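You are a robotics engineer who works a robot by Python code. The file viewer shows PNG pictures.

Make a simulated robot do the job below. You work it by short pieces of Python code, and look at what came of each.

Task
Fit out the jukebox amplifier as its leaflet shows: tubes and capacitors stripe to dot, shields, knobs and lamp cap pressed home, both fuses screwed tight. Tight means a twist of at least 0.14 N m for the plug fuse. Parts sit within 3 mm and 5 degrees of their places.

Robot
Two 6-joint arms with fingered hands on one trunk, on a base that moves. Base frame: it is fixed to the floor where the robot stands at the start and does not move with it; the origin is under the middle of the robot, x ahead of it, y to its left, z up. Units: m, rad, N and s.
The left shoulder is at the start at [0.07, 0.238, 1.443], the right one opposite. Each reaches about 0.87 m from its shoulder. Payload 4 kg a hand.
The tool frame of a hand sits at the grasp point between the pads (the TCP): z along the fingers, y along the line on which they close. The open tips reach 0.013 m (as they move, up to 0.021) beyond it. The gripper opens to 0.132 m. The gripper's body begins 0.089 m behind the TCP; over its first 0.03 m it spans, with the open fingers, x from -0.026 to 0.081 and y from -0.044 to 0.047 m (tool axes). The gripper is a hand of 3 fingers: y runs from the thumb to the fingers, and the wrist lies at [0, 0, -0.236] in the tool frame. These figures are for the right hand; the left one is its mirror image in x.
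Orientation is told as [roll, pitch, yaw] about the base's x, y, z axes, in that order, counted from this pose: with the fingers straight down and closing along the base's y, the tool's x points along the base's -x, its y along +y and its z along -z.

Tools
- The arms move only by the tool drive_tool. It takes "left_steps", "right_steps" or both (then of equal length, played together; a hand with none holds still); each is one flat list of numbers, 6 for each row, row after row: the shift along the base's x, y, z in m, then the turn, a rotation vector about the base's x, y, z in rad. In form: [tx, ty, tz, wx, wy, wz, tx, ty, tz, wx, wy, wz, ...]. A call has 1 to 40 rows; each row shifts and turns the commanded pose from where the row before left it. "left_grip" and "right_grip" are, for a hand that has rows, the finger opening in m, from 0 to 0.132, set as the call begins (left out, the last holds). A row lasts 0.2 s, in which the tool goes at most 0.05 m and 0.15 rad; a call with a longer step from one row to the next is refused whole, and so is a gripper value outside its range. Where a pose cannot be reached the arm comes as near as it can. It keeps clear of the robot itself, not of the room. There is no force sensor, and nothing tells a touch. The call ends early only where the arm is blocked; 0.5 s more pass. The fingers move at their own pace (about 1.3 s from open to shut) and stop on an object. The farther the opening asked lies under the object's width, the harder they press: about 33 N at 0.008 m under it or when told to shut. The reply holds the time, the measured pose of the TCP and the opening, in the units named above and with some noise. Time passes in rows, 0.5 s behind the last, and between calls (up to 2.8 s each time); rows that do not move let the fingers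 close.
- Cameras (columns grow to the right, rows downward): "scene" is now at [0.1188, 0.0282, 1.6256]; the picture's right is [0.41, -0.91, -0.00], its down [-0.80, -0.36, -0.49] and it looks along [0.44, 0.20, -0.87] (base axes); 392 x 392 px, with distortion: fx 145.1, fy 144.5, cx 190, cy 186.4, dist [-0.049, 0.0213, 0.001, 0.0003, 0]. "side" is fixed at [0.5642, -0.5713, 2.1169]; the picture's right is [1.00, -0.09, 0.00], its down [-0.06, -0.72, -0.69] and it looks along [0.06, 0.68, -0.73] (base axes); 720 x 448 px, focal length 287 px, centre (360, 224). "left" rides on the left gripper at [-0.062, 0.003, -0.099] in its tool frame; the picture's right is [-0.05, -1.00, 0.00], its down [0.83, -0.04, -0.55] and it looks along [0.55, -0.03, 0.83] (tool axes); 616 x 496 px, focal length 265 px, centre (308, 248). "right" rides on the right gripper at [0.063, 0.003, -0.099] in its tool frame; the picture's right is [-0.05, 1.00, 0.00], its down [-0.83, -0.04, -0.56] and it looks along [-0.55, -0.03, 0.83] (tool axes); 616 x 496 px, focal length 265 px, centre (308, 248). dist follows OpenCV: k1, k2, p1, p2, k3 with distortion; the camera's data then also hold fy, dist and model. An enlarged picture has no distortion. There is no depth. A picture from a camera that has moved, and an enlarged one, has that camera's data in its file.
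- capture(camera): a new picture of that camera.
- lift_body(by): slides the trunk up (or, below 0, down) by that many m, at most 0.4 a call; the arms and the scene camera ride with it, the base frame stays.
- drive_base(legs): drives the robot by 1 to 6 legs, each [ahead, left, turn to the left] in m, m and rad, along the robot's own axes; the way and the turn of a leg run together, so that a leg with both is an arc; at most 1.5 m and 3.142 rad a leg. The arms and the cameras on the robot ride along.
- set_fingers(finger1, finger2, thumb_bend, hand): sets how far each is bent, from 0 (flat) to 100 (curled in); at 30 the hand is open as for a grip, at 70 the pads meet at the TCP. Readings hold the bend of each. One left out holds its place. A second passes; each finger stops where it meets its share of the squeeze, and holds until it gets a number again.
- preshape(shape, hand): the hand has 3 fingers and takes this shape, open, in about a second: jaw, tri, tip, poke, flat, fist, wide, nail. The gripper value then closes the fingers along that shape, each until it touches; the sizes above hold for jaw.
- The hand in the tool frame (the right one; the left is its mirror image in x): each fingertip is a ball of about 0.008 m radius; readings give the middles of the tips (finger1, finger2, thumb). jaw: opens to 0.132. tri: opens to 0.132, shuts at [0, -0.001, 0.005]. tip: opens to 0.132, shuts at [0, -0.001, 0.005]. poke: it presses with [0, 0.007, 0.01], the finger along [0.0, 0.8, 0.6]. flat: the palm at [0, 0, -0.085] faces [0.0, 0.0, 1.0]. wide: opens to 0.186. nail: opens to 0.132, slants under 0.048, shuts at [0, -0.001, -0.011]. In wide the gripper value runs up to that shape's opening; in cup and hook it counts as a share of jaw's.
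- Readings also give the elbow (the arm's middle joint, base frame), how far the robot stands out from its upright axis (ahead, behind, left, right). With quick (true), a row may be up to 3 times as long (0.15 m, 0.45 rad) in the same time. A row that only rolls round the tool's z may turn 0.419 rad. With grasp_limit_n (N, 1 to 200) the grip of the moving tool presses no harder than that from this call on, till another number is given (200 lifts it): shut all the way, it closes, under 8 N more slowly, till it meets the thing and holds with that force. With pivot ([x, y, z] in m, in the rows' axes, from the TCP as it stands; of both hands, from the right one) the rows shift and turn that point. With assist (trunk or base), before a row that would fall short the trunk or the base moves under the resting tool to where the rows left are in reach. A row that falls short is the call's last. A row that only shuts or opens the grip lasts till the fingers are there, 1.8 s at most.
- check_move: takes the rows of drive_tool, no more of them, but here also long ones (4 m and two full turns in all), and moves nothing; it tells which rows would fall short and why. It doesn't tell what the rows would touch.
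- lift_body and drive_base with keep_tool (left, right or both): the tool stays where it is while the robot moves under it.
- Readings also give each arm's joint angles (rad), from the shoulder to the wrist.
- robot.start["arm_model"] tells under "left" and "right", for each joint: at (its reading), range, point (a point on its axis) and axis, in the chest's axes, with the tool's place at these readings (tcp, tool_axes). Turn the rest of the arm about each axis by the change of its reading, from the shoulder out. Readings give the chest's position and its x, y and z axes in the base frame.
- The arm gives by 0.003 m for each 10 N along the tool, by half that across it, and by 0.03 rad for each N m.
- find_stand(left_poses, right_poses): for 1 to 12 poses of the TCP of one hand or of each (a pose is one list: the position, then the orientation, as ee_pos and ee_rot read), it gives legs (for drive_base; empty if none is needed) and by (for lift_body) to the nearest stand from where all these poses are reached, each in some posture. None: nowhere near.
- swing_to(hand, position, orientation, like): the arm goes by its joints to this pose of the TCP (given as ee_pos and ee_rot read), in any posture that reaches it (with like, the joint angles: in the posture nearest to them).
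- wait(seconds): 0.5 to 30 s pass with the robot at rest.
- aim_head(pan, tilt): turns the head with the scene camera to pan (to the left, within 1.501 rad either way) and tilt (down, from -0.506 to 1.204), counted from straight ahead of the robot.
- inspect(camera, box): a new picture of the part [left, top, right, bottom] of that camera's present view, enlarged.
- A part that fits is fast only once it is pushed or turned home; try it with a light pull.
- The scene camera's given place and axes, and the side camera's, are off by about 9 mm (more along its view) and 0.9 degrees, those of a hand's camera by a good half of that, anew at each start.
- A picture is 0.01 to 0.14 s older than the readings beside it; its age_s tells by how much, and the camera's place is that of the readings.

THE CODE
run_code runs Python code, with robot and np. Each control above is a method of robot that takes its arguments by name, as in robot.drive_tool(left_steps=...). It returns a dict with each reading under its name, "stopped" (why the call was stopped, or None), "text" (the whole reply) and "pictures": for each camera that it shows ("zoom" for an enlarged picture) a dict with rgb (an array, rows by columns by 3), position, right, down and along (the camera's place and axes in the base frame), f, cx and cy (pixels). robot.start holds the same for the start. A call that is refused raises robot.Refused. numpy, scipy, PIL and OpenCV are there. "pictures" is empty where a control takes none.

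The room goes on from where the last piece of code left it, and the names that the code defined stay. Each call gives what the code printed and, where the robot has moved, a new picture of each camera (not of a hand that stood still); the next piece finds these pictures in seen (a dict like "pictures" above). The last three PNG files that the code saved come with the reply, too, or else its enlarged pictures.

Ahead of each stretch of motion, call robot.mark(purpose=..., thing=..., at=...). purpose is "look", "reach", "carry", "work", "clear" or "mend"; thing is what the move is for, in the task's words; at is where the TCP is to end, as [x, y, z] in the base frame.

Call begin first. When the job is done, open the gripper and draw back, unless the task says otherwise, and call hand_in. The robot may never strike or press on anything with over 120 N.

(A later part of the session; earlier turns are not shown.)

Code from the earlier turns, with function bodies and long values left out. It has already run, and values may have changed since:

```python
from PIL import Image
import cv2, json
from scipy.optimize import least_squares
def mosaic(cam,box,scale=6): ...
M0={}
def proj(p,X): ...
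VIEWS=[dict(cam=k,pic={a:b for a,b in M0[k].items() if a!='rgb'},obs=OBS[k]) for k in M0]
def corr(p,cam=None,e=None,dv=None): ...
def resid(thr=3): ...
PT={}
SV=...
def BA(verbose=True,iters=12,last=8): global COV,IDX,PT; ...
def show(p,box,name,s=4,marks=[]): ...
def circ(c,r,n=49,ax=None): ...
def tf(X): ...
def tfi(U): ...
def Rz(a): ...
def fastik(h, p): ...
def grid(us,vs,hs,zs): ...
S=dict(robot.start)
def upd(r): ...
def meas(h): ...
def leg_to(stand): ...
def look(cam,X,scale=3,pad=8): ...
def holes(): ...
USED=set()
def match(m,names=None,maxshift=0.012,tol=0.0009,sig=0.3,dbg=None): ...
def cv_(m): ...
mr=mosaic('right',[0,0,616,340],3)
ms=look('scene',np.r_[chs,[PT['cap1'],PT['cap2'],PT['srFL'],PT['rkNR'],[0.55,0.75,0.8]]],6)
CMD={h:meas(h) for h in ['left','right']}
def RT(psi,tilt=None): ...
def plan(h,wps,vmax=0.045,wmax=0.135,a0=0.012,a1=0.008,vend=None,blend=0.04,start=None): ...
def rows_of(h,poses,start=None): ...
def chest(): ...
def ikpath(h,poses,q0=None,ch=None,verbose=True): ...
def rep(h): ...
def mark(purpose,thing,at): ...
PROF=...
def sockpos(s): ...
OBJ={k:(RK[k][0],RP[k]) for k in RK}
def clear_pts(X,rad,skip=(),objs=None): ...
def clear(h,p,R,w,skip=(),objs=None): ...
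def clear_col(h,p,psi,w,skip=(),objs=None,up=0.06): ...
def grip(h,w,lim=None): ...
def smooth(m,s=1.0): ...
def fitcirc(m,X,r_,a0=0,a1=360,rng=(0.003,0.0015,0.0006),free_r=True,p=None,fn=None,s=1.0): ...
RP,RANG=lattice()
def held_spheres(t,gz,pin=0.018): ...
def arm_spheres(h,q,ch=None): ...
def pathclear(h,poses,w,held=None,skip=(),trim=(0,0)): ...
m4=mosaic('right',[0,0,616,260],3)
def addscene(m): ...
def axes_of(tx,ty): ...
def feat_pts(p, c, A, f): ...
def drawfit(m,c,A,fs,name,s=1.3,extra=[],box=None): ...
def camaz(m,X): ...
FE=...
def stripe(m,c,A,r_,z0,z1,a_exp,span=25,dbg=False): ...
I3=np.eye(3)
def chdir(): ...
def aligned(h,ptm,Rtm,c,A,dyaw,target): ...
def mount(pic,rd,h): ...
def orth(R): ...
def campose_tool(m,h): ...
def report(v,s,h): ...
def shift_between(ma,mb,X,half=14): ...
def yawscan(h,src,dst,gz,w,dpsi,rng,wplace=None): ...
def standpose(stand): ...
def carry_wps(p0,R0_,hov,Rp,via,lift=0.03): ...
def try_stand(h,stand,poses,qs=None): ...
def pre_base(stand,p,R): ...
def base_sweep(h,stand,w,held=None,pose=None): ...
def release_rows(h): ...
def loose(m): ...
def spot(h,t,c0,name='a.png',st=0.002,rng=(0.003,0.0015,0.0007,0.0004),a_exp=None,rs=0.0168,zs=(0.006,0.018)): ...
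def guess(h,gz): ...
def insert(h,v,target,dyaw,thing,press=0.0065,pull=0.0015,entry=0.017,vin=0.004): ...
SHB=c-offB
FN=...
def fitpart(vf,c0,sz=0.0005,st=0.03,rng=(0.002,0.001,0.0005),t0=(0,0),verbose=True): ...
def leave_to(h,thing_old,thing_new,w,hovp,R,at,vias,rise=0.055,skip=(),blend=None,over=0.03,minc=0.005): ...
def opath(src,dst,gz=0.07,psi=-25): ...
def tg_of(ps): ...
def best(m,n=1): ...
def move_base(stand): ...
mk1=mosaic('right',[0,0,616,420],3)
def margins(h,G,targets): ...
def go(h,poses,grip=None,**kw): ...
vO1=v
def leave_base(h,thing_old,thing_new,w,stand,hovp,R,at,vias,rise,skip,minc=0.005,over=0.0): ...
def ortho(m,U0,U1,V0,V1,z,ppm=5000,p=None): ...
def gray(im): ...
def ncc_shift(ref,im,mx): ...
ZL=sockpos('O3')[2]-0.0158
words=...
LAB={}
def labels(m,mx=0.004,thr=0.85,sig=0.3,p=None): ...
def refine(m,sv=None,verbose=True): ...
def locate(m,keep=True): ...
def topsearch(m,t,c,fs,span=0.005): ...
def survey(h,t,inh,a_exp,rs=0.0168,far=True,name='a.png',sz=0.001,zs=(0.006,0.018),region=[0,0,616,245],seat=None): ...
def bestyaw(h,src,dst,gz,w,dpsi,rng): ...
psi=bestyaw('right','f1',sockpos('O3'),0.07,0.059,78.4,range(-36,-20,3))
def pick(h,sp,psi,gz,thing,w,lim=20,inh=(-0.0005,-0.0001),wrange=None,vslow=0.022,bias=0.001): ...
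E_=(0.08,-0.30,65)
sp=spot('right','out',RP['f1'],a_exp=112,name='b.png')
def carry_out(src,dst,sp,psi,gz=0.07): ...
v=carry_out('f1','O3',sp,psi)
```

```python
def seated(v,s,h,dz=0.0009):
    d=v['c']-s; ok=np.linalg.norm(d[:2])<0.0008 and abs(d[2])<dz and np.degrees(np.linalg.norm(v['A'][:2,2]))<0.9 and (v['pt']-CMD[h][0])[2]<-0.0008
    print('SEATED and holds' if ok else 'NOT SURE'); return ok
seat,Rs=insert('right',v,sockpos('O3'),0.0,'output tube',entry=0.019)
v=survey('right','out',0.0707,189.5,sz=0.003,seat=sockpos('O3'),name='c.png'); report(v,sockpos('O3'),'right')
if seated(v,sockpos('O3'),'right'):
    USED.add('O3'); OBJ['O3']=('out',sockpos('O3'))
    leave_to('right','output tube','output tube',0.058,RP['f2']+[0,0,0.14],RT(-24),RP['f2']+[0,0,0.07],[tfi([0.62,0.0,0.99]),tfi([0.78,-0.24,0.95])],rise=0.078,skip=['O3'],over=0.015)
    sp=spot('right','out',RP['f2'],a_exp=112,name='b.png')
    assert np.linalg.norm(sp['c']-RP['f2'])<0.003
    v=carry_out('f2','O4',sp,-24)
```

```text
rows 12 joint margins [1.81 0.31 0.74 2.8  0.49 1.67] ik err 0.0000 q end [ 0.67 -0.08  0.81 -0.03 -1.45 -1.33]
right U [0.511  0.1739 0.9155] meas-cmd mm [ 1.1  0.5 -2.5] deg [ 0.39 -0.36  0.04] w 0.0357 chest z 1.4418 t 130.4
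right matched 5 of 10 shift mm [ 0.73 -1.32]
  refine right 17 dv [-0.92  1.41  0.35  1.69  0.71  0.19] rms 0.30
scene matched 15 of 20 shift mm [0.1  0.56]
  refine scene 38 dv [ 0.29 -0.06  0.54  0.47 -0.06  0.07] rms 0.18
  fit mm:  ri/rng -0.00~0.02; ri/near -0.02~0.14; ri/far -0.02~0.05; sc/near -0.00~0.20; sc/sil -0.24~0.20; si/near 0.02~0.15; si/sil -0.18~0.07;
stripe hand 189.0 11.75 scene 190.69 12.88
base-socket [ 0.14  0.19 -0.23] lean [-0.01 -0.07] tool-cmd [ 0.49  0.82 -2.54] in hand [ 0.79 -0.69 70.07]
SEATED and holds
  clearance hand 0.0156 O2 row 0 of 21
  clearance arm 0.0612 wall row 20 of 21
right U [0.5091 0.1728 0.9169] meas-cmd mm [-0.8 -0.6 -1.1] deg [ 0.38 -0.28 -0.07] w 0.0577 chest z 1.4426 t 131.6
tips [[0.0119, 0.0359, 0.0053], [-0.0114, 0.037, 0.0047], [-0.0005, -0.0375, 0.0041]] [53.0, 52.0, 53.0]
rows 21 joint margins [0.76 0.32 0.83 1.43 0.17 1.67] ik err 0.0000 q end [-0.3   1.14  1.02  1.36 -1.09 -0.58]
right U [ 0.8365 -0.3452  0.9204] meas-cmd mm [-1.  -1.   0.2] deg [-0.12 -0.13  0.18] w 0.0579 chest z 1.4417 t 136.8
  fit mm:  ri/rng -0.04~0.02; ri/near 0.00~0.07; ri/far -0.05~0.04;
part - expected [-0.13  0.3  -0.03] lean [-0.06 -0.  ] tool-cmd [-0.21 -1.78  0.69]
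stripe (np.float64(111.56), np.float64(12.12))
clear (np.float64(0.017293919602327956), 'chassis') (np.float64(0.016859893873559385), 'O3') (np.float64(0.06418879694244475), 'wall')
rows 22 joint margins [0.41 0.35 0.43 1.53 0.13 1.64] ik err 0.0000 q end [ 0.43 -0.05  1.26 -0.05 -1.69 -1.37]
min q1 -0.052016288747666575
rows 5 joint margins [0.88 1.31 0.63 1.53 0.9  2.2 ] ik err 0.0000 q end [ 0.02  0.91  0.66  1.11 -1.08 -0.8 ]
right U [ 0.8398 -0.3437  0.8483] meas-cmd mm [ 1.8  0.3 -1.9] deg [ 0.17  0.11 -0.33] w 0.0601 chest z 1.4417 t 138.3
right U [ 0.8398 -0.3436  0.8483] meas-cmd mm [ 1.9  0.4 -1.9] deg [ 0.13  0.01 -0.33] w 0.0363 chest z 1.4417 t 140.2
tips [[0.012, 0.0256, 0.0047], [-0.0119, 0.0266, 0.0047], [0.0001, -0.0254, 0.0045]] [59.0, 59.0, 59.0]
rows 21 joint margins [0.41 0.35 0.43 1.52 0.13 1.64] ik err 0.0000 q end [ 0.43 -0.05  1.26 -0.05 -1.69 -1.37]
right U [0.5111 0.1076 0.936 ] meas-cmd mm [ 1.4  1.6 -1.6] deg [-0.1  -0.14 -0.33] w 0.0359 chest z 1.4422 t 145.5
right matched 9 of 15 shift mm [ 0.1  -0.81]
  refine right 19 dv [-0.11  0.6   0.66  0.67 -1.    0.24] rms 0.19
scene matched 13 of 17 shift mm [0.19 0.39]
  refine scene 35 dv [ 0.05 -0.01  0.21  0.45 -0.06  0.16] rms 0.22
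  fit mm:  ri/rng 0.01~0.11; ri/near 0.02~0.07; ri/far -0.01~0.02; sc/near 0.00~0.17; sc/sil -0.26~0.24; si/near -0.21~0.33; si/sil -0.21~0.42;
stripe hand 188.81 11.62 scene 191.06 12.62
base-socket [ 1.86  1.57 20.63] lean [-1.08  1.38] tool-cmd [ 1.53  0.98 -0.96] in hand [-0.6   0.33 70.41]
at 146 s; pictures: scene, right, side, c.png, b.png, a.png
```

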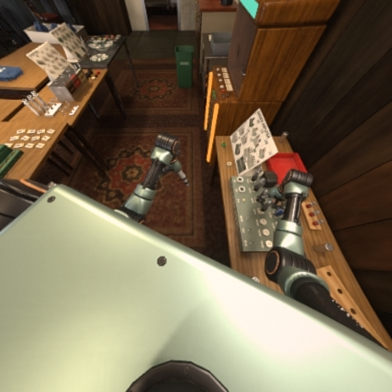

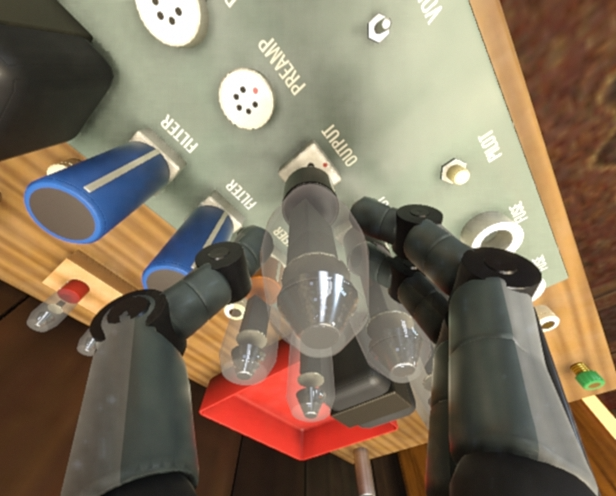

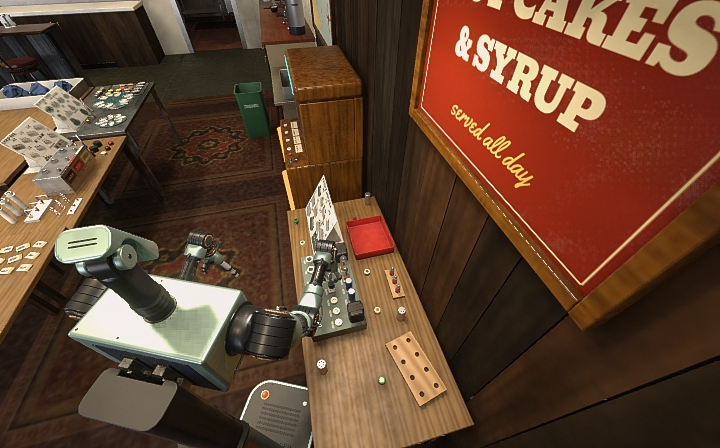

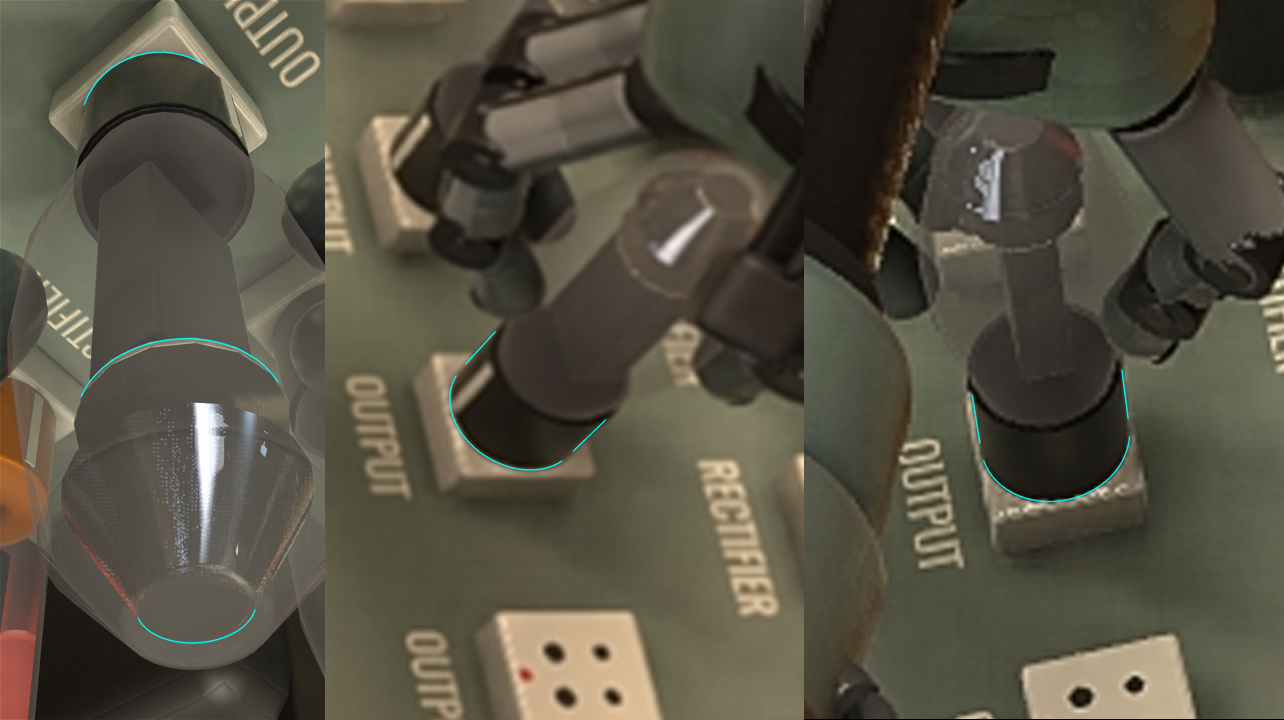

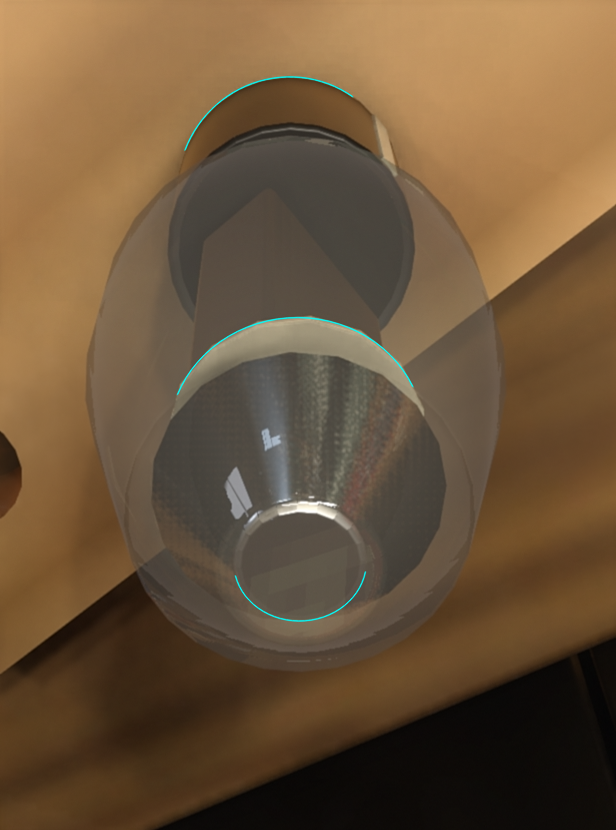

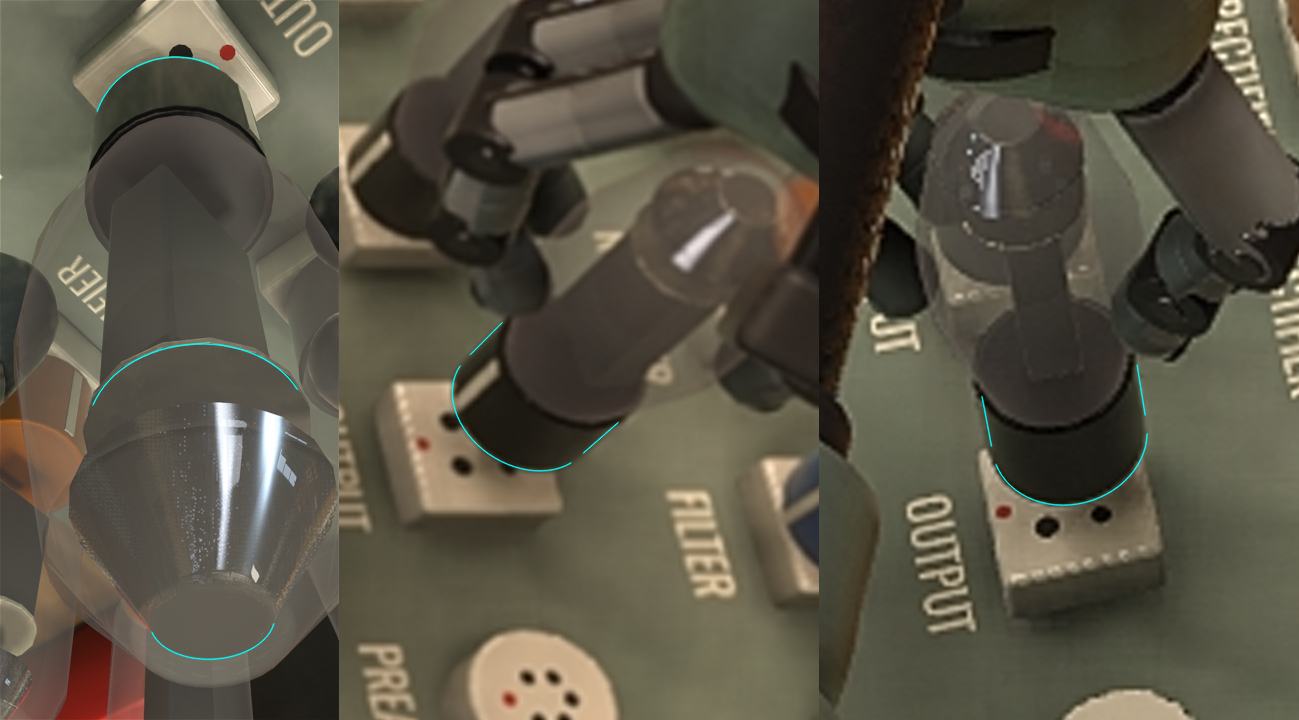

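```python
seat,Rs=insert('right',v,sockpos('O4'),-0.2,'output tube',entry=0.019)
v=survey('right','out',0.0707,189.5,sz=0.003,seat=sockpos('O4'),name='c.png'); report(v,sockpos('O4'),'right')
if seated(v,sockpos('O4'),'right'): USED.add('O4'); OBJ['O4']=('out',sockpos('O4'))
C0={k:cv_(M0[k]) for k in M0}
print([tf(PT[n]) for n in ['srNL','srNR','srFR','srFL']])
ctr=np.mean([PT[n] for n in ['srNL','srNR','srFR','srFL']],0); d=(PT['srNR']+PT['srFR']-PT['srNL']-PT['srFL'])/2; d[2]=0; SANG=np.degrees(np.arctan2(d[1],d[0])); e=d/np.linalg.norm(d); print(SANG,np.linalg.norm(d),tf(ctr))
PP={'p%d'%i:ctr+e*0.057*(i-1) for i in range(3)}
mk=[]
for X in PP.values(): mk+=[circ(X,0.0135),circ(X+[0,0,0.02],0.0135),circ(X+[0,0,0.062],0.0135),X+[0,0,0.068]]
a_=show(cv_(mr),[840,740,1110,1000],None,3.2,mk); b_=show(C0['side'],[610,490,770,720],None,3.6,mk); c_=show(C0['scene'],[665,180,825,290],None,5,mk)
Hh=max(i.shape[0] for i in (a_,b_,c_)); Image.fromarray(np.hstack([np.pad(i,((0,Hh-i.shape[0]),(0,0),(0,0))) for i in (a_,b_,c_)])).save('a.png')
```

```text
rows 12 joint margins [1.57 0.36 1.16 2.83 0.32 1.64] ik err 0.0000 q end [ 0.41 -0.03  1.22 -0.   -1.63 -1.36]
right U [0.5112 0.104  0.9141] meas-cmd mm [ 0.5  0.3 -3.4] deg [-0.12 -0.05  0.16] w 0.0359 chest z 1.4426 t 148.2
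right matched 9 of 14 shift mm [ 1.51 -0.31]
  refine right 19 dv [-1.78  0.38  0.06  0.55  1.1   1.23] rms 0.20
scene matched 14 of 19 shift mm [0.22 0.28]
  refine scene 38 dv [ 0.11  0.03  0.05  0.45 -0.2   0.24] rms 0.20
  fit mm:  ri/rng -0.02~0.03; ri/near -0.01~0.12; ri/far 0.00~0.02; sc/near -0.04~0.10; sc/sil -0.29~0.28; si/near 0.04~0.14; si/sil -0.06~0.28;
stripe hand 189.12 11.5 scene 190.5 12.0
base-socket [ 0.15  0.18 -0.21] lean [-0.02 -0.06] tool-cmd [ 0.58  0.93 -2.58] in hand [ 0.08  0.15 69.53]
SEATED and holds
[array([0.8179, 0.1889, 0.7808]), array([0.8099, 0.016 , 0.7792]), array([0.8735, 0.013 , 0.7798]), array([0.8817, 0.1869, 0.7786])]
-83.12411716708854 0.17355713093750633 [0.8458 0.1012 0.7796]
at 148 s; pictures: scene, right, side, c.png
```

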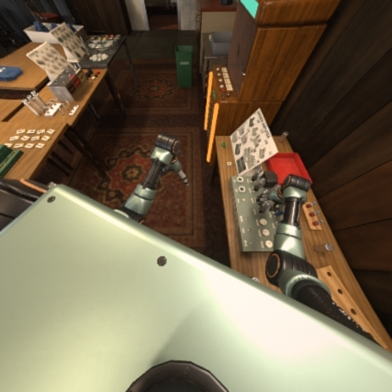

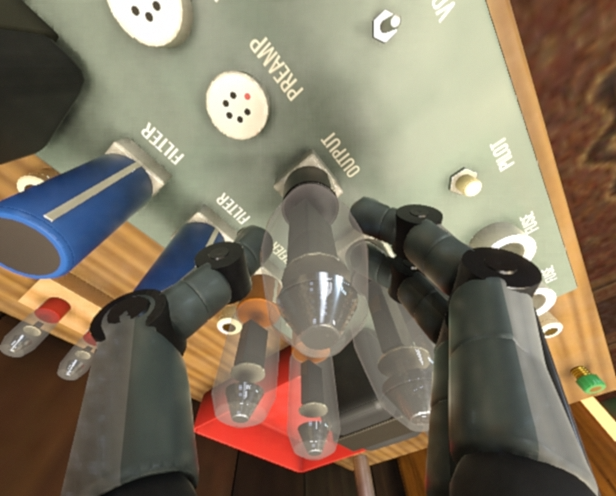

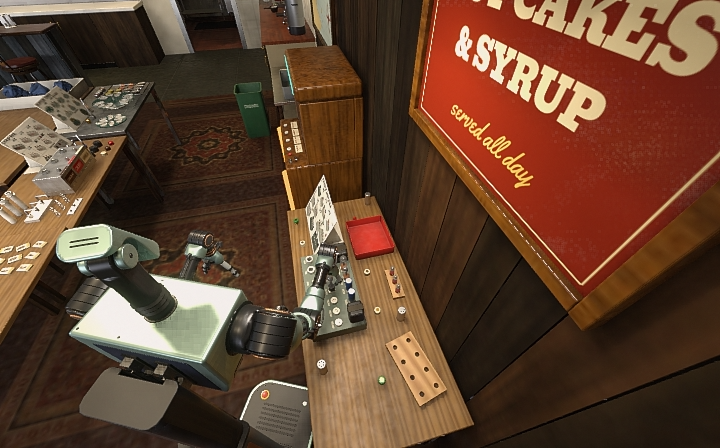

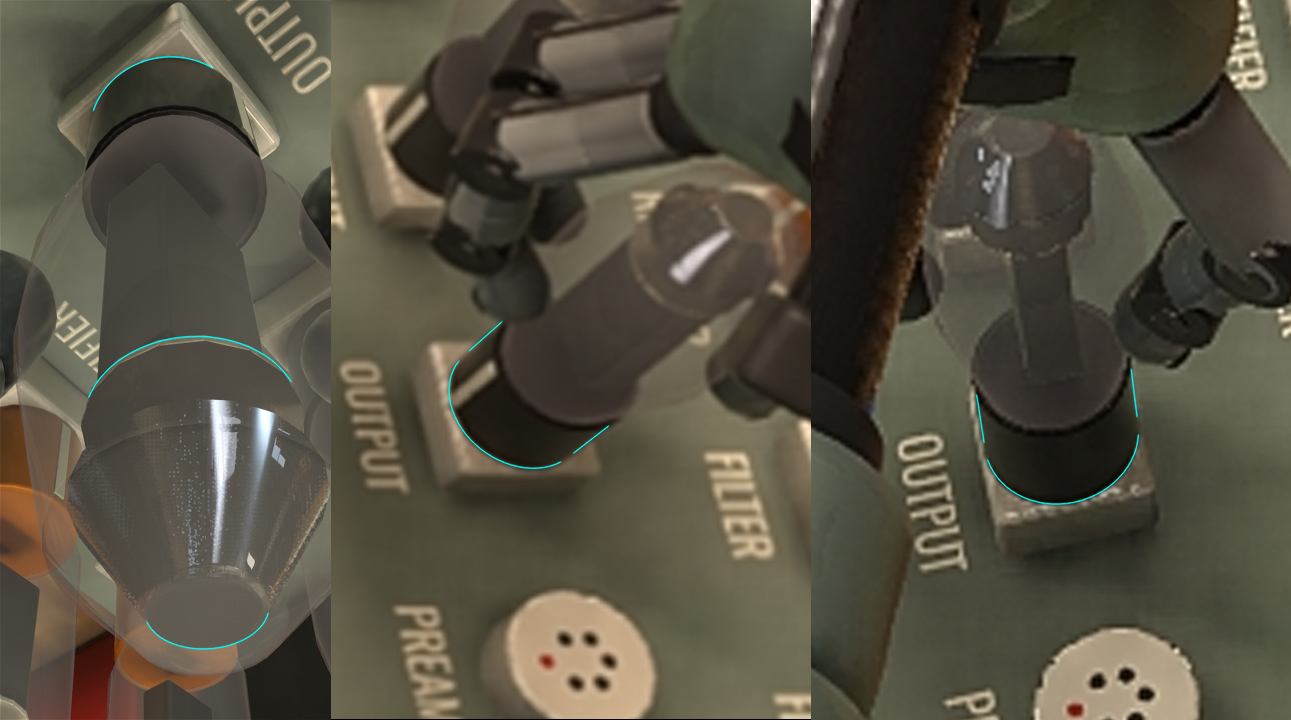

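View /workdir/runs/start0/a.png

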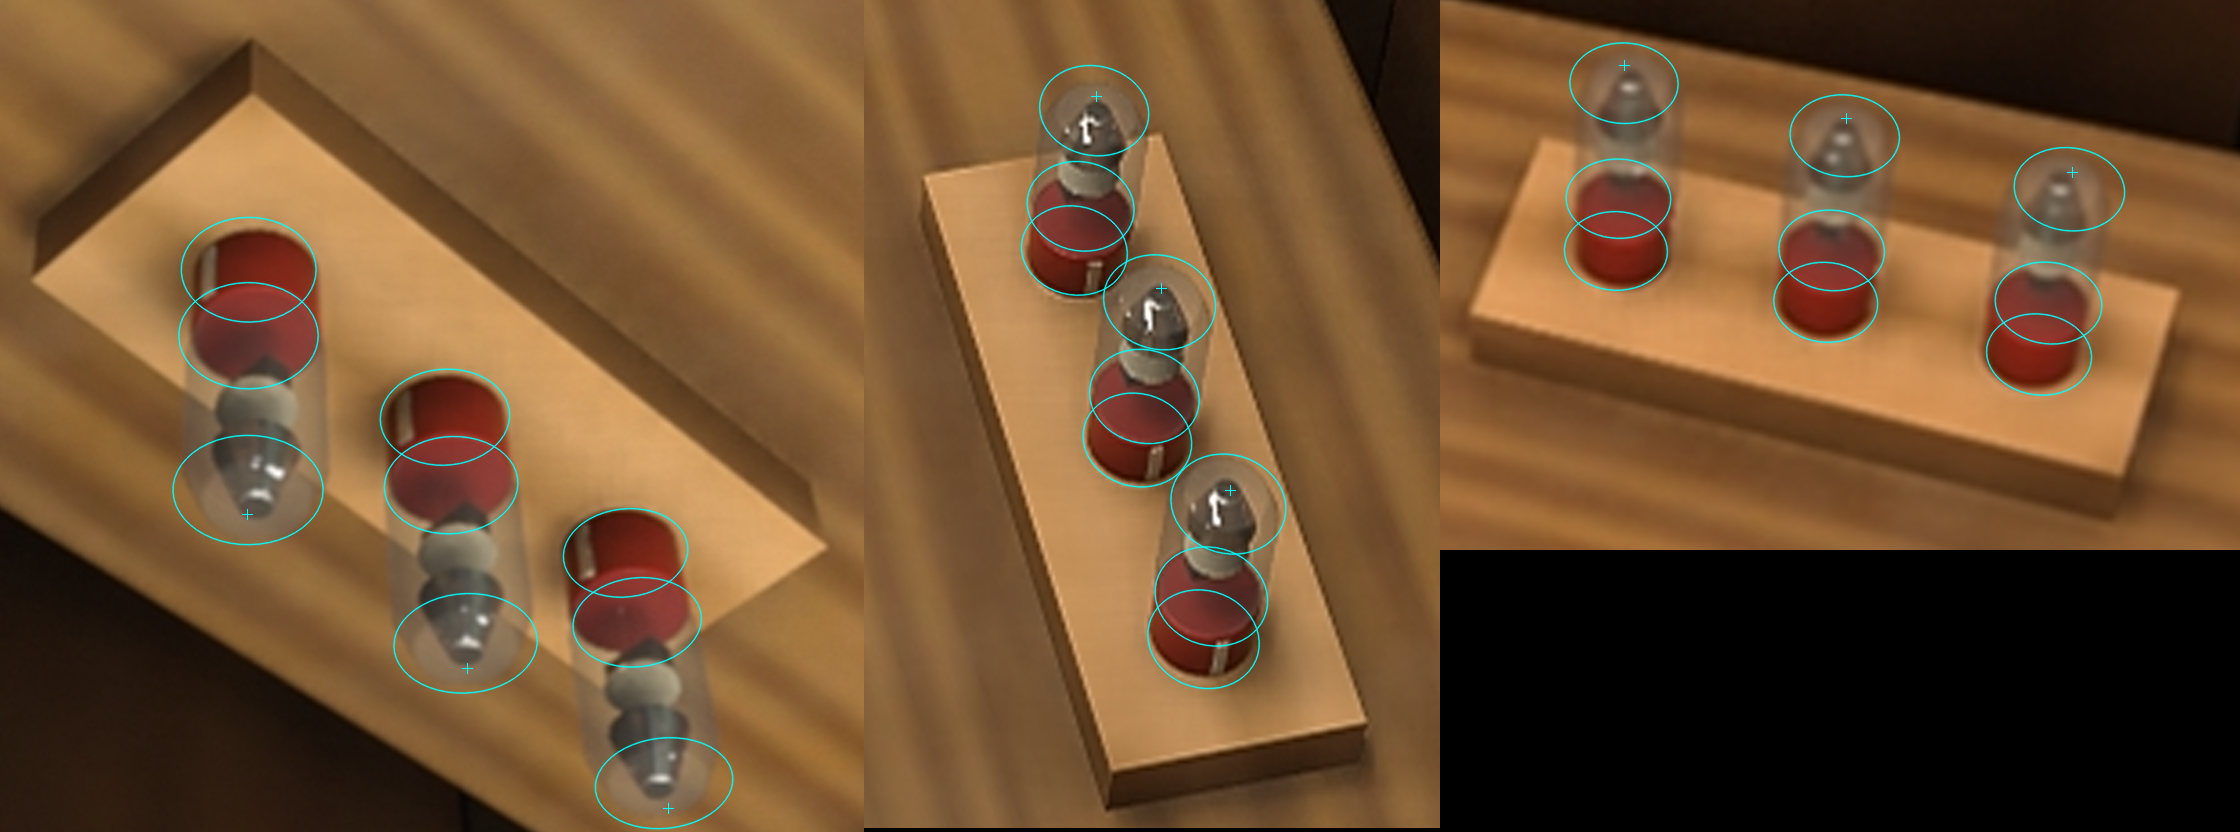

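```python
PROF['pre']=[(0.0125,0),(0.0125,0.018),(0.0133,0.025),(0.0133,0.058),(0.007,0.066)]
ctr=ctr+0; PP={}
for i in range(3):
    X=ctr+e*0.055*(i-1); c,A=fitpart([(mr,[('near',0.0125,0,70)],1),(M0['side'],[('near',0.0125,0,70)],1),(M0['scene'],[('near',0.0125,0,70)],1),(ms,[('near',0.0125,0,70)],1)],X,sz=0.0003,st=0.001); PP['p%d'%i]=c; print(tf(c),stripe(mr,c,I3,0.0128,0.004,0.014,277),stripe(M0['side'],c,I3,0.0128,0.004,0.014,277))
    OBJ['p%d'%i]=('pre',c)
OBJ['shB']=('shield',np.r_[SHB[:2],0.761])
for s in ['P1','P2','P3']: print(s,tf(sockpos(s)),tf(PT[s+'_f']),tf(PT[s+'_d']))
dP=chdir()-360-SANG; print('turn',dP+360 if dP<-180 else dP)
GZ=0.052
for src,dst in [('p0','P1'),('p1','P2'),('p2','P3')]:
    print(src,dst); 
    for psi in range(0,60,8):
        a=clear_col('right',PP[src]+[0,0,GZ],psi,0.036,[src]); b=clear_col('right',sockpos(dst)+[0,0,GZ],psi-87.4,0.036,[src]); print('  ',psi,'%.4f %s'%a,'| %d %.4f %s'%(psi-87.4,*b))
    OBJ[dst]=('pre',sockpos(dst))
for s in ['P1','P2','P3']: del OBJ[s]
def ppath(src,dst,psi=25,gz=GZ):
    g=PP[src]+[0,0,gz]; hov=sockpos(dst)+[0,0,gz+0.02]; U1=tf(hov)
    w=[(g+[0,0,0.03],RT(psi),0.015),(g+tfi([-0.08,-0.03,0.13]),None),(tfi([0.64,-0.04,0.997]),None),(tfi([0.535,min(U1[1],-0.02),0.997]),None),(hov+[0,0,0.03],RT(psi-87)),(hov,RT(psi-87))]
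    return plan('right',w,blend=[0.005,0.06,0.05,0.03,0.02],start=(g,RT(psi)))+[(g,RT(psi)),(hov-[0,0,0.03],RT(psi-87))]
G=grid(np.arange(-0.05,0.31,0.01),np.arange(-0.42,0.4,0.01),np.arange(-10,85,2.5),[1.443,1.49])
Mp={k:margins('right',G,tg_of(ppath(*k))) for k in [('p0','P1'),('p1','P2'),('p2','P3')]}
for k in Mp: print(k,best(Mp[k]))
Mall=np.minimum.reduce(list(Mp.values())); print('all',best(Mall))
def shpath(src,dst,gz=0.07):
    g=OBJ[src][1]+[0,0,gz]; s=sockpos(dst); hov=s+[0,0,0.075+gz]
    return [tuple(tf(x)) for x in [g,g+[0,0,0.06],(g+hov)/2+[0,0,0.08],hov,hov+tfi([0.06,-0.04,0.015]) if src=='shB' else hov,s+[0,0,gz-0.02]]]
for k in [('shB','P1'),('shB','P2'),('shB','P3'),('shA','P1'),('shA','P2'),('shA','P3')]:
    m=margins('right',G,shpath(*k)); print(k,best(m),'with preamps',best(np.minimum(m,Mall)))
```

```text
fit mm:  ri/near -0.19~0.07; si/near 0.14~0.04; sc/near -0.01~0.04; sc/near 0.23~0.05;
[0.8486 0.1563 0.7796] (np.float64(276.88), np.float64(16.5)) (np.float64(275.62), np.float64(14.25))
  fit mm:  ri/near -0.15~0.05; si/near 0.17~0.07; sc/near -0.00~0.05; sc/near 0.11~0.04;
[0.8461 0.1014 0.7796] (np.float64(277.25), np.float64(17.75)) (np.float64(275.94), np.float64(15.88))
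  fit mm:  ri/near -0.14~0.06; si/near 0.16~0.05; sc/near 0.02~0.03; sc/near 0.13~0.03;
[0.8435 0.0465 0.7796] (np.float64(277.5), np.float64(17.25)) (np.float64(275.94), np.float64(15.12))
P1 [0.5097 0.0431 0.8456] [0.5157 0.0431 0.8456] [0.5012 0.0431 0.8456]
P2 [ 0.5097 -0.0138  0.8456] [ 0.5157 -0.0138  0.8456] [ 0.5012 -0.0138  0.8456]
P3 [ 0.5097 -0.0708  0.8455] [ 0.5157 -0.0708  0.8456] [ 0.5012 -0.0708  0.8455]
turn -87.35326002495762
p0 P1
   0 -0.0017 p1 | -87 0.0146 F2
   8 -0.0002 p1 | -79 0.0153 F2
   16 0.0025 p1 | -71 0.0165 O4
   24 0.0061 p1 | -63 0.0110 O4
   32 0.0103 p1 | -55 0.0055 O4
   40 0.0151 p1 | -47 0.0004 O4
   48 0.0200 p1 | -39 -0.0043 O4
   56 0.0250 p1 | -31 -0.0105 O4
p1 P2
   0 -0.0016 p2 | -87 0.0004 trafoR
   8 -0.0024 p0 | -79 -0.0007 trafoR
   16 -0.0032 p0 | -71 -0.0008 trafoR
   24 -0.0019 p0 | -63 0.0016 trafoR
   32 0.0009 p0 | -55 0.0060 trafoR
   40 0.0046 p0 | -47 0.0084 P1
   48 0.0088 p0 | -39 0.0043 P1
   56 0.0131 p0 | -31 0.0010 P1
p2 P3
   0 0.0001 p1 | -87 0.0004 trafoR
   8 -0.0024 p1 | -79 -0.0006 trafoR
   16 -0.0032 p1 | -71 -0.0009 trafoR
   24 -0.0019 p1 | -63 -0.0005 trafoR
   32 0.0010 p1 | -55 0.0007 trafoR
   40 0.0047 p1 | -47 0.0027 trafoR
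   48 0.0089 p1 | -39 0.0043 P2
   56 0.0132 p1 | -31 0.0010 P2
('p0', 'P1') [[0.23, 0.25, 15.0, 1.443, 0.114], [0.3, 0.31, 7.5, 1.49, 0.195]]
('p1', 'P2') [[0.22, 0.25, 15.0, 1.443, 0.146], [0.3, 0.3, 7.5, 1.49, 0.217]]
('p2', 'P3') [[0.21, 0.19, 17.5, 1.443, 0.148], [0.3, 0.25, 7.5, 1.49, 0.207]]
all [[0.24, 0.2, 15.0, 1.443, 0.064], [0.28, 0.22, 15.0, 1.49, 0.139]]
('shB', 'P1') [[0.1, 0.04, 47.5, 1.443, 0.194], [0.14, -0.05, 60.0, 1.49, 0.264]] with preamps [[0.25, 0.23, 10.0, 1.443, 0.045], [0.29, 0.26, 10.0, 1.49, 0.113]]
('shB', 'P2') [[0.09, -0.14, 62.5, 1.443, 0.195], [0.14, -0.15, 67.5, 1.49, 0.277]] with preamps [[0.26, 0.25, 7.5, 1.443, 0.046], [0.29, 0.26, 10.0, 1.49, 0.13]]
('shB', 'P3') [[0.1, -0.13, 55.0, 1.443, 0.194], [0.17, -0.29, 80.0, 1.49, 0.272]] with preamps [[0.28, 0.28, 0.0, 1.443, -0.081], [0.29, 0.22, 10.0, 1.49, 0.009]]
('shA', 'P1') [[-0.05, -0.39, 82.5, 1.443, 0.32], [0.0, -0.37, 82.5, 1.49, 0.374]] with preamps [[0.2, -0.09, 60.0, 1.443, -0.237], [0.3, 0.23, 7.5, 1.49, -0.152]]
('shA', 'P2') [[-0.05, -0.42, 82.5, 1.443, 0.326], [-0.03, -0.38, 82.5, 1.49, 0.433]] with preamps [[0.2, -0.08, 57.5, 1.443, -0.232], [0.23, 0.04, 42.5, 1.49, -0.206]]
('shA', 'P3') [[0.02, -0.41, 82.5, 1.443, 0.352], [-0.02, -0.41, 82.5, 1.49, 0.47]] with preamps [[0.2, -0.08, 57.5, 1.443, -0.232], [0.23, 0.02, 45.0, 1.49, -0.236]]
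at 148 s; pictures: none, as the robot has not moved
```

```python
def boxwire(lo,hi):
    lo=np.array(lo);hi=np.array(hi); c=lambda i,j,k: tfi([[lo[0],hi[0]][i],[lo[1],hi[1]][j],[lo[2],hi[2]][k]])
    return [np.array([c(0,0,k),c(1,0,k),c(1,1,k),c(0,1,k),c(0,0,k)]) for k in (0,1)]+[np.array([c(i,j,0),c(i,j,1)]) for i in (0,1) for j in (0,1)]
mk=boxwire([0.561,-0.089,0.83],[0.629,-0.015,0.906])+[(w_,(255,0,255)) for w_ in boxwire([0.559,-0.066,0.83],[0.631,-0.038,0.908])]
a_=show(cv_(mr),[1000,280,1360,620],None,2,mk); b_=show(cv_(M0['left']),[1640,0,1840,120],None,3,mk); c_=show(cv_(mk1),[560,560,960,1060],None,1.4,mk)
Hh=max(i.shape[0] for i in (a_,b_,c_)); Image.fromarray(np.hstack([np.pad(i,((0,Hh-i.shape[0]),(0,0),(0,0))) for i in (a_,b_,c_)])).save('a.png')
OFFU=np.zeros(3)
BOX={'trafoR':([0.561,-0.089,0.8],[0.629,-0.015,0.906]),'bandR':([0.559,-0.066,0.8],[0.631,-0.038,0.908]),'trafoL':([0.559,0.266,0.8],[0.632,0.342,0.908]),'chassis':([0.377,-0.103,0.76],[0.642,0.354,0.830]),'wall':([0.946,-2,0],[2,2,3]),'table':([0.329,-0.573,0.72],[0.943,0.821,0.76]),'tray':([0.681,0.311,0.76],[0.917,0.579,0.81]),'srack':([0.81,0.013,0.76],[0.882,0.189,0.78])}
GZ=0.055
sv_={k:OBJ[k] for k in PP}
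for src,dst in [('p0','P3'),('p1','P2'),('p2','P1')]:
    print(src,dst,[(psi,round(float(clear_col('right',PP[src]+[0,0,GZ],psi,0.036,[src,'srack'])[0])*1000),round(float(clear_col('right',sockpos(dst)+[0,0,GZ],psi-87.4,0.034,[src])[0])*1000)) for psi in range(16,70,6)])
    OBJ[dst]=('pre',sockpos(dst)); del OBJ[src]
for s in ['P1','P2','P3']: del OBJ[s]
OBJ.update(sv_)
def margins(h,G,targets,relax=0):
    sc_=np.full(len(G),9.); a=np.radians(G[:,2])
    for U in targets:
        dx=U[0]-G[:,0]; dy=U[1]-G[:,1]
        p=np.stack([dx*np.cos(a)+dy*np.sin(a),-dx*np.sin(a)+dy*np.cos(a),U[2]+0.236-G[:,3]],-1)
        q0,q1,q3,pit,el,ok=fastik(h,p)
        m=np.minimum.reduce([q0+1.15,(q1+0.165+0.04*np.clip(q0-0.3,0,0.5)/0.5)*1.5,1.45-q1,(q3-0.25)*0.5,2.51-q3,2.007+relax-pit]); m[~ok]=-1
        sc_=np.minimum(sc_,m)
    return sc_
G=grid(np.arange(0.1,0.275,0.01),np.arange(-0.1,0.45,0.01),np.arange(-10,60,2.5),[1.443,1.49])
Mp={k:margins('right',G,tg_of(ppath(*k,gz=GZ))) for k in [('p0','P3'),('p1','P2'),('p2','P1')]}
for k in Mp: print(k,best(Mp[k]))
Mall=np.minimum.reduce(list(Mp.values())); print('all',best(Mall))
for k in [('shB','P1'),('shB','P2'),('shB','P3')]:
    m=margins('right',G,shpath(*k)); print(k,'with preamps',best(np.minimum(m,Mall)))
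```

```text
p0 P3 [(16, 4, 3), (22, 7, 3), (28, 10, 3), (34, 13, 4), (40, 16, 5), (46, 20, 7), (52, 23, 9), (58, 26, 11), (64, 29, 14)]
p1 P2 [(16, 4, 5), (22, 7, 6), (28, 10, 9), (34, 13, 11), (40, 16, 15), (46, 20, 17), (52, 23, 14), (58, 26, 11), (64, 29, 8)]
p2 P1 [(16, 62, 16), (22, 62, 12), (28, 62, 8), (34, 60, 4), (40, 57, 0), (46, 53, -3), (52, 49, -6), (58, 46, -12), (64, 43, -16)]
('p0', 'P3') [[0.22, 0.16, 22.5, 1.443, 0.073], [0.27, 0.19, 20.0, 1.49, 0.143]]
('p1', 'P2') [[0.22, 0.25, 15.0, 1.443, 0.142], [0.27, 0.27, 15.0, 1.49, 0.202]]
('p2', 'P1') [[0.27, 0.33, 2.5, 1.443, 0.171], [0.27, 0.29, 12.5, 1.49, 0.205]]
all [[0.23, 0.19, 17.5, 1.443, 0.07], [0.27, 0.21, 17.5, 1.49, 0.14]]
('shB', 'P1') with preamps [[0.24, 0.22, 12.5, 1.443, 0.048], [0.26, 0.2, 20.0, 1.49, 0.115]]
('shB', 'P2') with preamps [[0.25, 0.23, 10.0, 1.443, 0.041], [0.27, 0.23, 15.0, 1.49, 0.11]]
('shB', 'P3') with preamps [[0.27, 0.26, 2.5, 1.443, -0.076], [0.27, 0.16, 20.0, 1.49, -0.179]]
at 148 s; pictures: a.png
```

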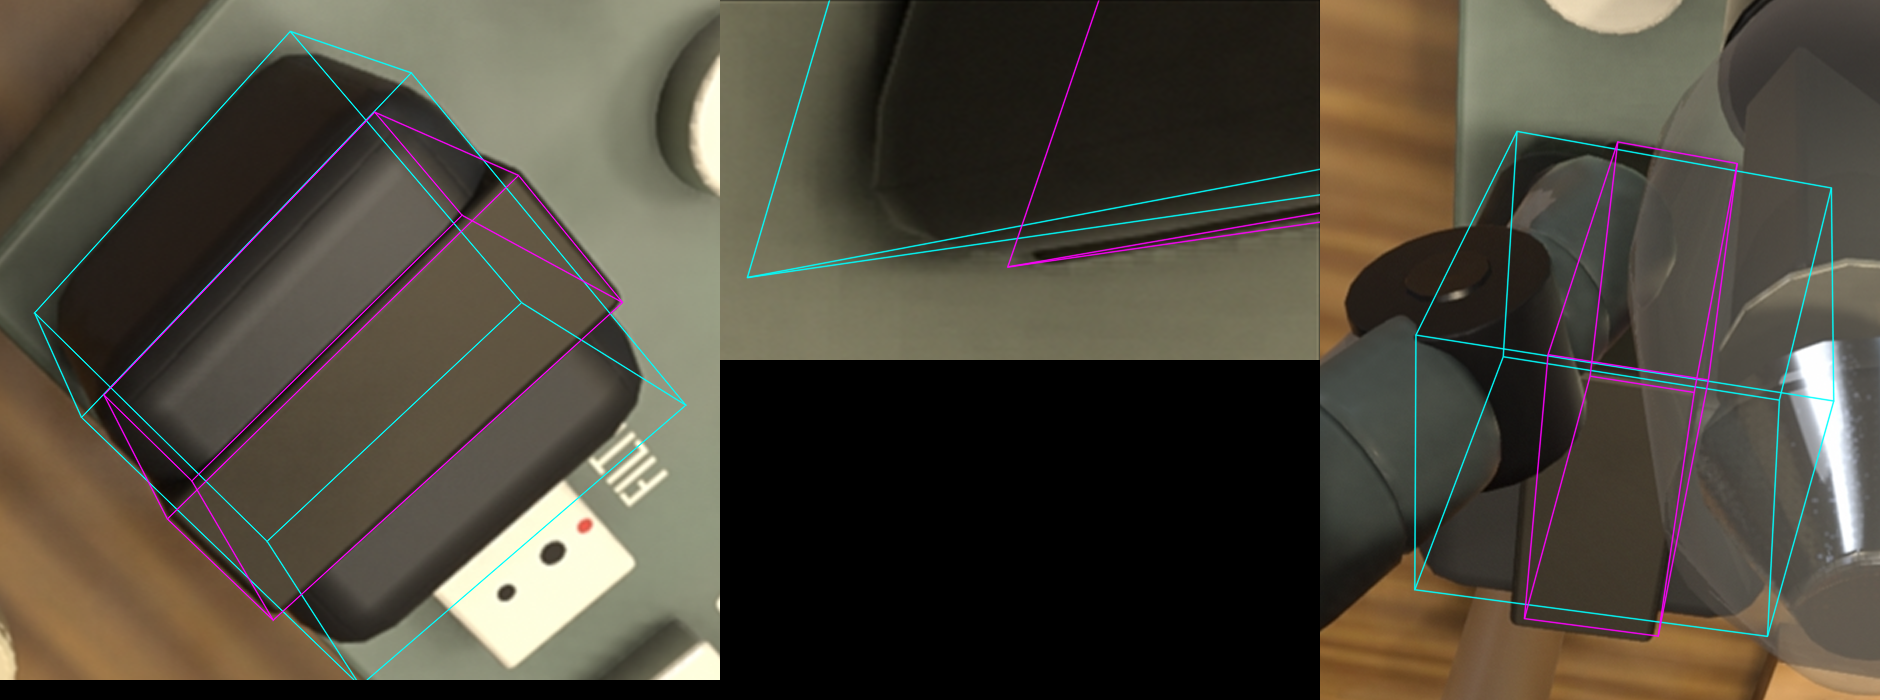

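```python
def go2(pl,pr,gl=None,gr=None,**kw):
    n=max(len(pl),len(pr)); pl=pl+[pl[-1]]*(n-len(pl)); pr=pr+[pr[-1]]*(n-len(pr)); assert n<=40
    a=dict(left_steps=rows_of('left',pl),right_steps=rows_of('right',pr))
    t=robot.check_move(**a)['text']
    if 'fall short' in t: raise RuntimeError(t)
    if gl is not None: a['left_grip']=gl
    if gr is not None: a['right_grip']=gr
    r=upd(robot.drive_tool(**a,**kw)); CMD['left']=pl[-1]; CMD['right']=pr[-1]
    bad=[l for l in r['text'].split('\n') if 'out of reach' in l or 'blocked' in l or 'short' in l]
    if r.get('stopped') or bad:
        for h in CMD: CMD[h]=meas(h)
        raise RuntimeError(str(r.get('stopped'))+str(bad))
    rep('left'); rep('right'); return r
def lift(by):
    z0=S['chest position'][2]; r=upd(robot.lift_body(by=by))
    for h in CMD: CMD[h]=(CMD[h][0]+[0,0,by],CMD[h][1])
    print('chest',z0,'->',S['chest position'][2]); rep('left'); rep('right')
def robot_pt(x,y,z):
    X,Y,th=S['robot x, y, heading']; return Rz(th)@np.array([x,y,0])+[X,Y,z]
F_=(0.26,0.21,17.5)
hp,hR=pre_base(F_,np.r_[PP['p0'][:2],0.995],RT(58)); print(tf(hp))
p0,Rc=CMD['right']
pr=plan('right',[(p0+[0,0,0.072],Rc,0.025),(hp+[0,0,0.0],hR)],blend=0.008)
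pl=plan('left',[(robot_pt(0.35,0.29,0.955),None),(robot_pt(0.24,0.30,0.95),CMD['left'][1])],blend=0.08)
ikpath('left',pl); ikpath('right',pr); pathclear('right',pr,0.058,skip=['O4']); pathclear('right',pr[6:],0.058)
print(robot.check_move(right_steps=rows_of('right',pr))['text'],robot.check_move(left_steps=rows_of('left',pl))['text'])
up=np.array([0,0,0.047]); S['chest position']=list(np.array(S['chest position'])+up)
base_sweep('right',F_,0.058,pose=(hp+up,hR)); base_sweep('left',F_,0.132,pose=(pl[-1][0]+up,pl[-1][1])); S['chest position']=list(np.array(S['chest position'])-up)
print(leg_to(F_))
```

```text
[0.5218 0.0965 0.995 ]
rows 10 joint margins [0.55 0.52 0.21 2.48 0.01 1.12] ik err 0.0000 q end [-0.6   0.47  2.31  0.38 -1.65  1.88]
rows 14 joint margins [1.56 0.37 1.08 2.85 0.13 0.73] ik err 0.0000 q end [ 0.44 -0.01  1.44 -0.01 -1.87 -2.28]
  clearance hand 0.0146 O3 row 0 of 14
  clearance arm 0.0813 O3 row 0 of 14
  clearance hand 0.0251 O4 row 3 of 8
  clearance arm 0.1259 O4 row 0 of 8
every row is in reach
right fingertips at the last pose, as now bent (base frame): [[0.48, 0.16, 0.99], [0.468, 0.181, 0.99], [0.522, 0.193, 0.991]] every row is in reach
left fingertips at the last pose, as now bent (base frame): [[-0.162, 0.058, 0.945], [-0.168, 0.035, 0.945], [-0.021, 0.007, 0.946]]
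  base sweep right 0.0401 wall
  base sweep left 0.1312 leaflet
[0.48291921048014824, 0.2771663603858991, -0.8308884373355339]
at 148 s; pictures: scene, side
```

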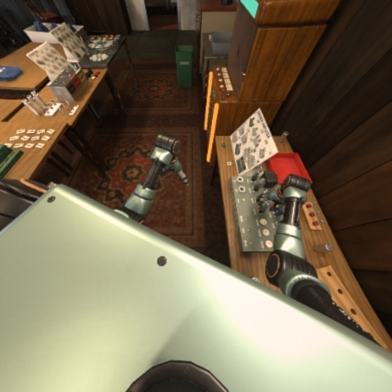

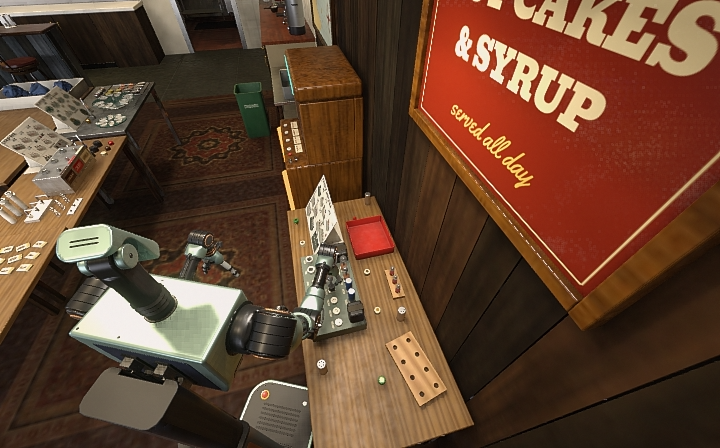

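```python
pr=plan('right',[(p0+[0,0,0.072],Rc,0.02)])
mark('clear','output tube',p0+[0,0,0.072]); grip('right',0.058); go2(pl,pr)
mark('reach','preamp tube',PP['p0']+[0,0,GZ]); lift(0.047)
base_sweep('right',F_,0.058); move_base(F_)
hovp=PP['p0']+[0,0,0.097]
ps=plan('right',[(hovp+[0,0,0.04],RT(55)),(hovp,RT(58))]); pathclear('right',ps,0.058); go('right',ps,grip=0.038)
hh=loose(look('right',np.r_[circ(PP['p0'],0.014,9),circ(PP['p0']+[0,0,0.066],0.014,9)],6,6))
az=camaz(hh,PP['p0']); mk=[]
for nm,r_,z,a0,a1 in [('rim',0.0125,0,-70,20),('mica',0.0077,0.04,-70,70),('getter',0.003,0.065,100,260)]:
    c,rr,e=fitcirc(hh,PP['p0']+[0,0,z],r_,az+a0,az+a1,rng=(0.002,0.001,0.0005)); print(nm,np.round((Rz(-np.radians(az))@(c-PP['p0']))*1000,2),rr,e); mk.append(circ(c,rr))
H,W=hh['rgb'].shape[:2]; show(cv_(hh),[0,0,W,H],'a.png',1.5,mk)
```

```text
right U [0.5111 0.1039 0.9172] meas-cmd mm [ 0.4  0.2 -0.3] deg [0.19 0.08 0.16] w 0.057 chest z 1.4435 t 149.4
tips [[0.0126, 0.0351, 0.0047], [-0.0117, 0.0359, 0.0061], [0.0005, -0.0381, 0.0042]] [53.0, 53.0, 53.0]
left U [-0.0882  0.0415  0.9493] meas-cmd mm [-2.4 -0.5 -0.7] deg [-0.05  0.02 -0.01] w 0.132 chest z 1.4423 t 152.4
right U [0.5092 0.1046 0.9896] meas-cmd mm [-1.5  0.8  0.1] deg [0.19 0.08 0.16] w 0.0571 chest z 1.4423 t 152.4
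chest 1.4423 -> 1.4879
left U [-0.0863  0.0411  0.9976] meas-cmd mm [-0.5 -1.   0.6] deg [-0.05  0.02 -0.01] w 0.132 chest z 1.4879 t 153.6
right U [0.51   0.1039 1.0357] meas-cmd mm [-0.7  0.2 -0.8] deg [0.19 0.08 0.16] w 0.057 chest z 1.4879 t 153.6
  base sweep right 0.0530 wall
stand [ 0.257  0.206 17.436  1.487]
right U [0.8447 0.1692 1.036 ] meas-cmd mm [ 0.2  1.  -0.4] deg [ 0.12 -0.03  0.14] w 0.057 chest z 1.4872 t 157.3
left U [0.3957 0.5682 0.9966] meas-cmd mm [ 0.4  0.3 -0.3] deg [-0.    0.    0.07] w 0.132 chest z 1.4872 t 157.3
  clearance hand 0.0317 p0 row 11 of 12
  clearance arm 0.0493 wall row 11 of 12
rows 12 joint margins [1.58 0.37 0.78 2.85 0.17 0.73] ik err 0.0000 q end [ 0.5  -0.01  0.82 -0.01 -1.32 -2.27]
right U [0.847  0.1573 0.8769] meas-cmd mm [-1.5  1.   0.3] deg [0.14 0.12 0.12] w 0.0382 chest z 1.4882 t 160.1
rim [-0.02  0.38  0.  ] 0.012802634869051546 0.15390180443947543
mica [ 0.95  0.38 40.  ] 0.007634738509294536 0.3220359255847415
getter [ 0.9   0.37 65.  ] 0.003523955228327631 0.33688415090012136
at 160 s; pictures: scene, right, left, side, a.png
```

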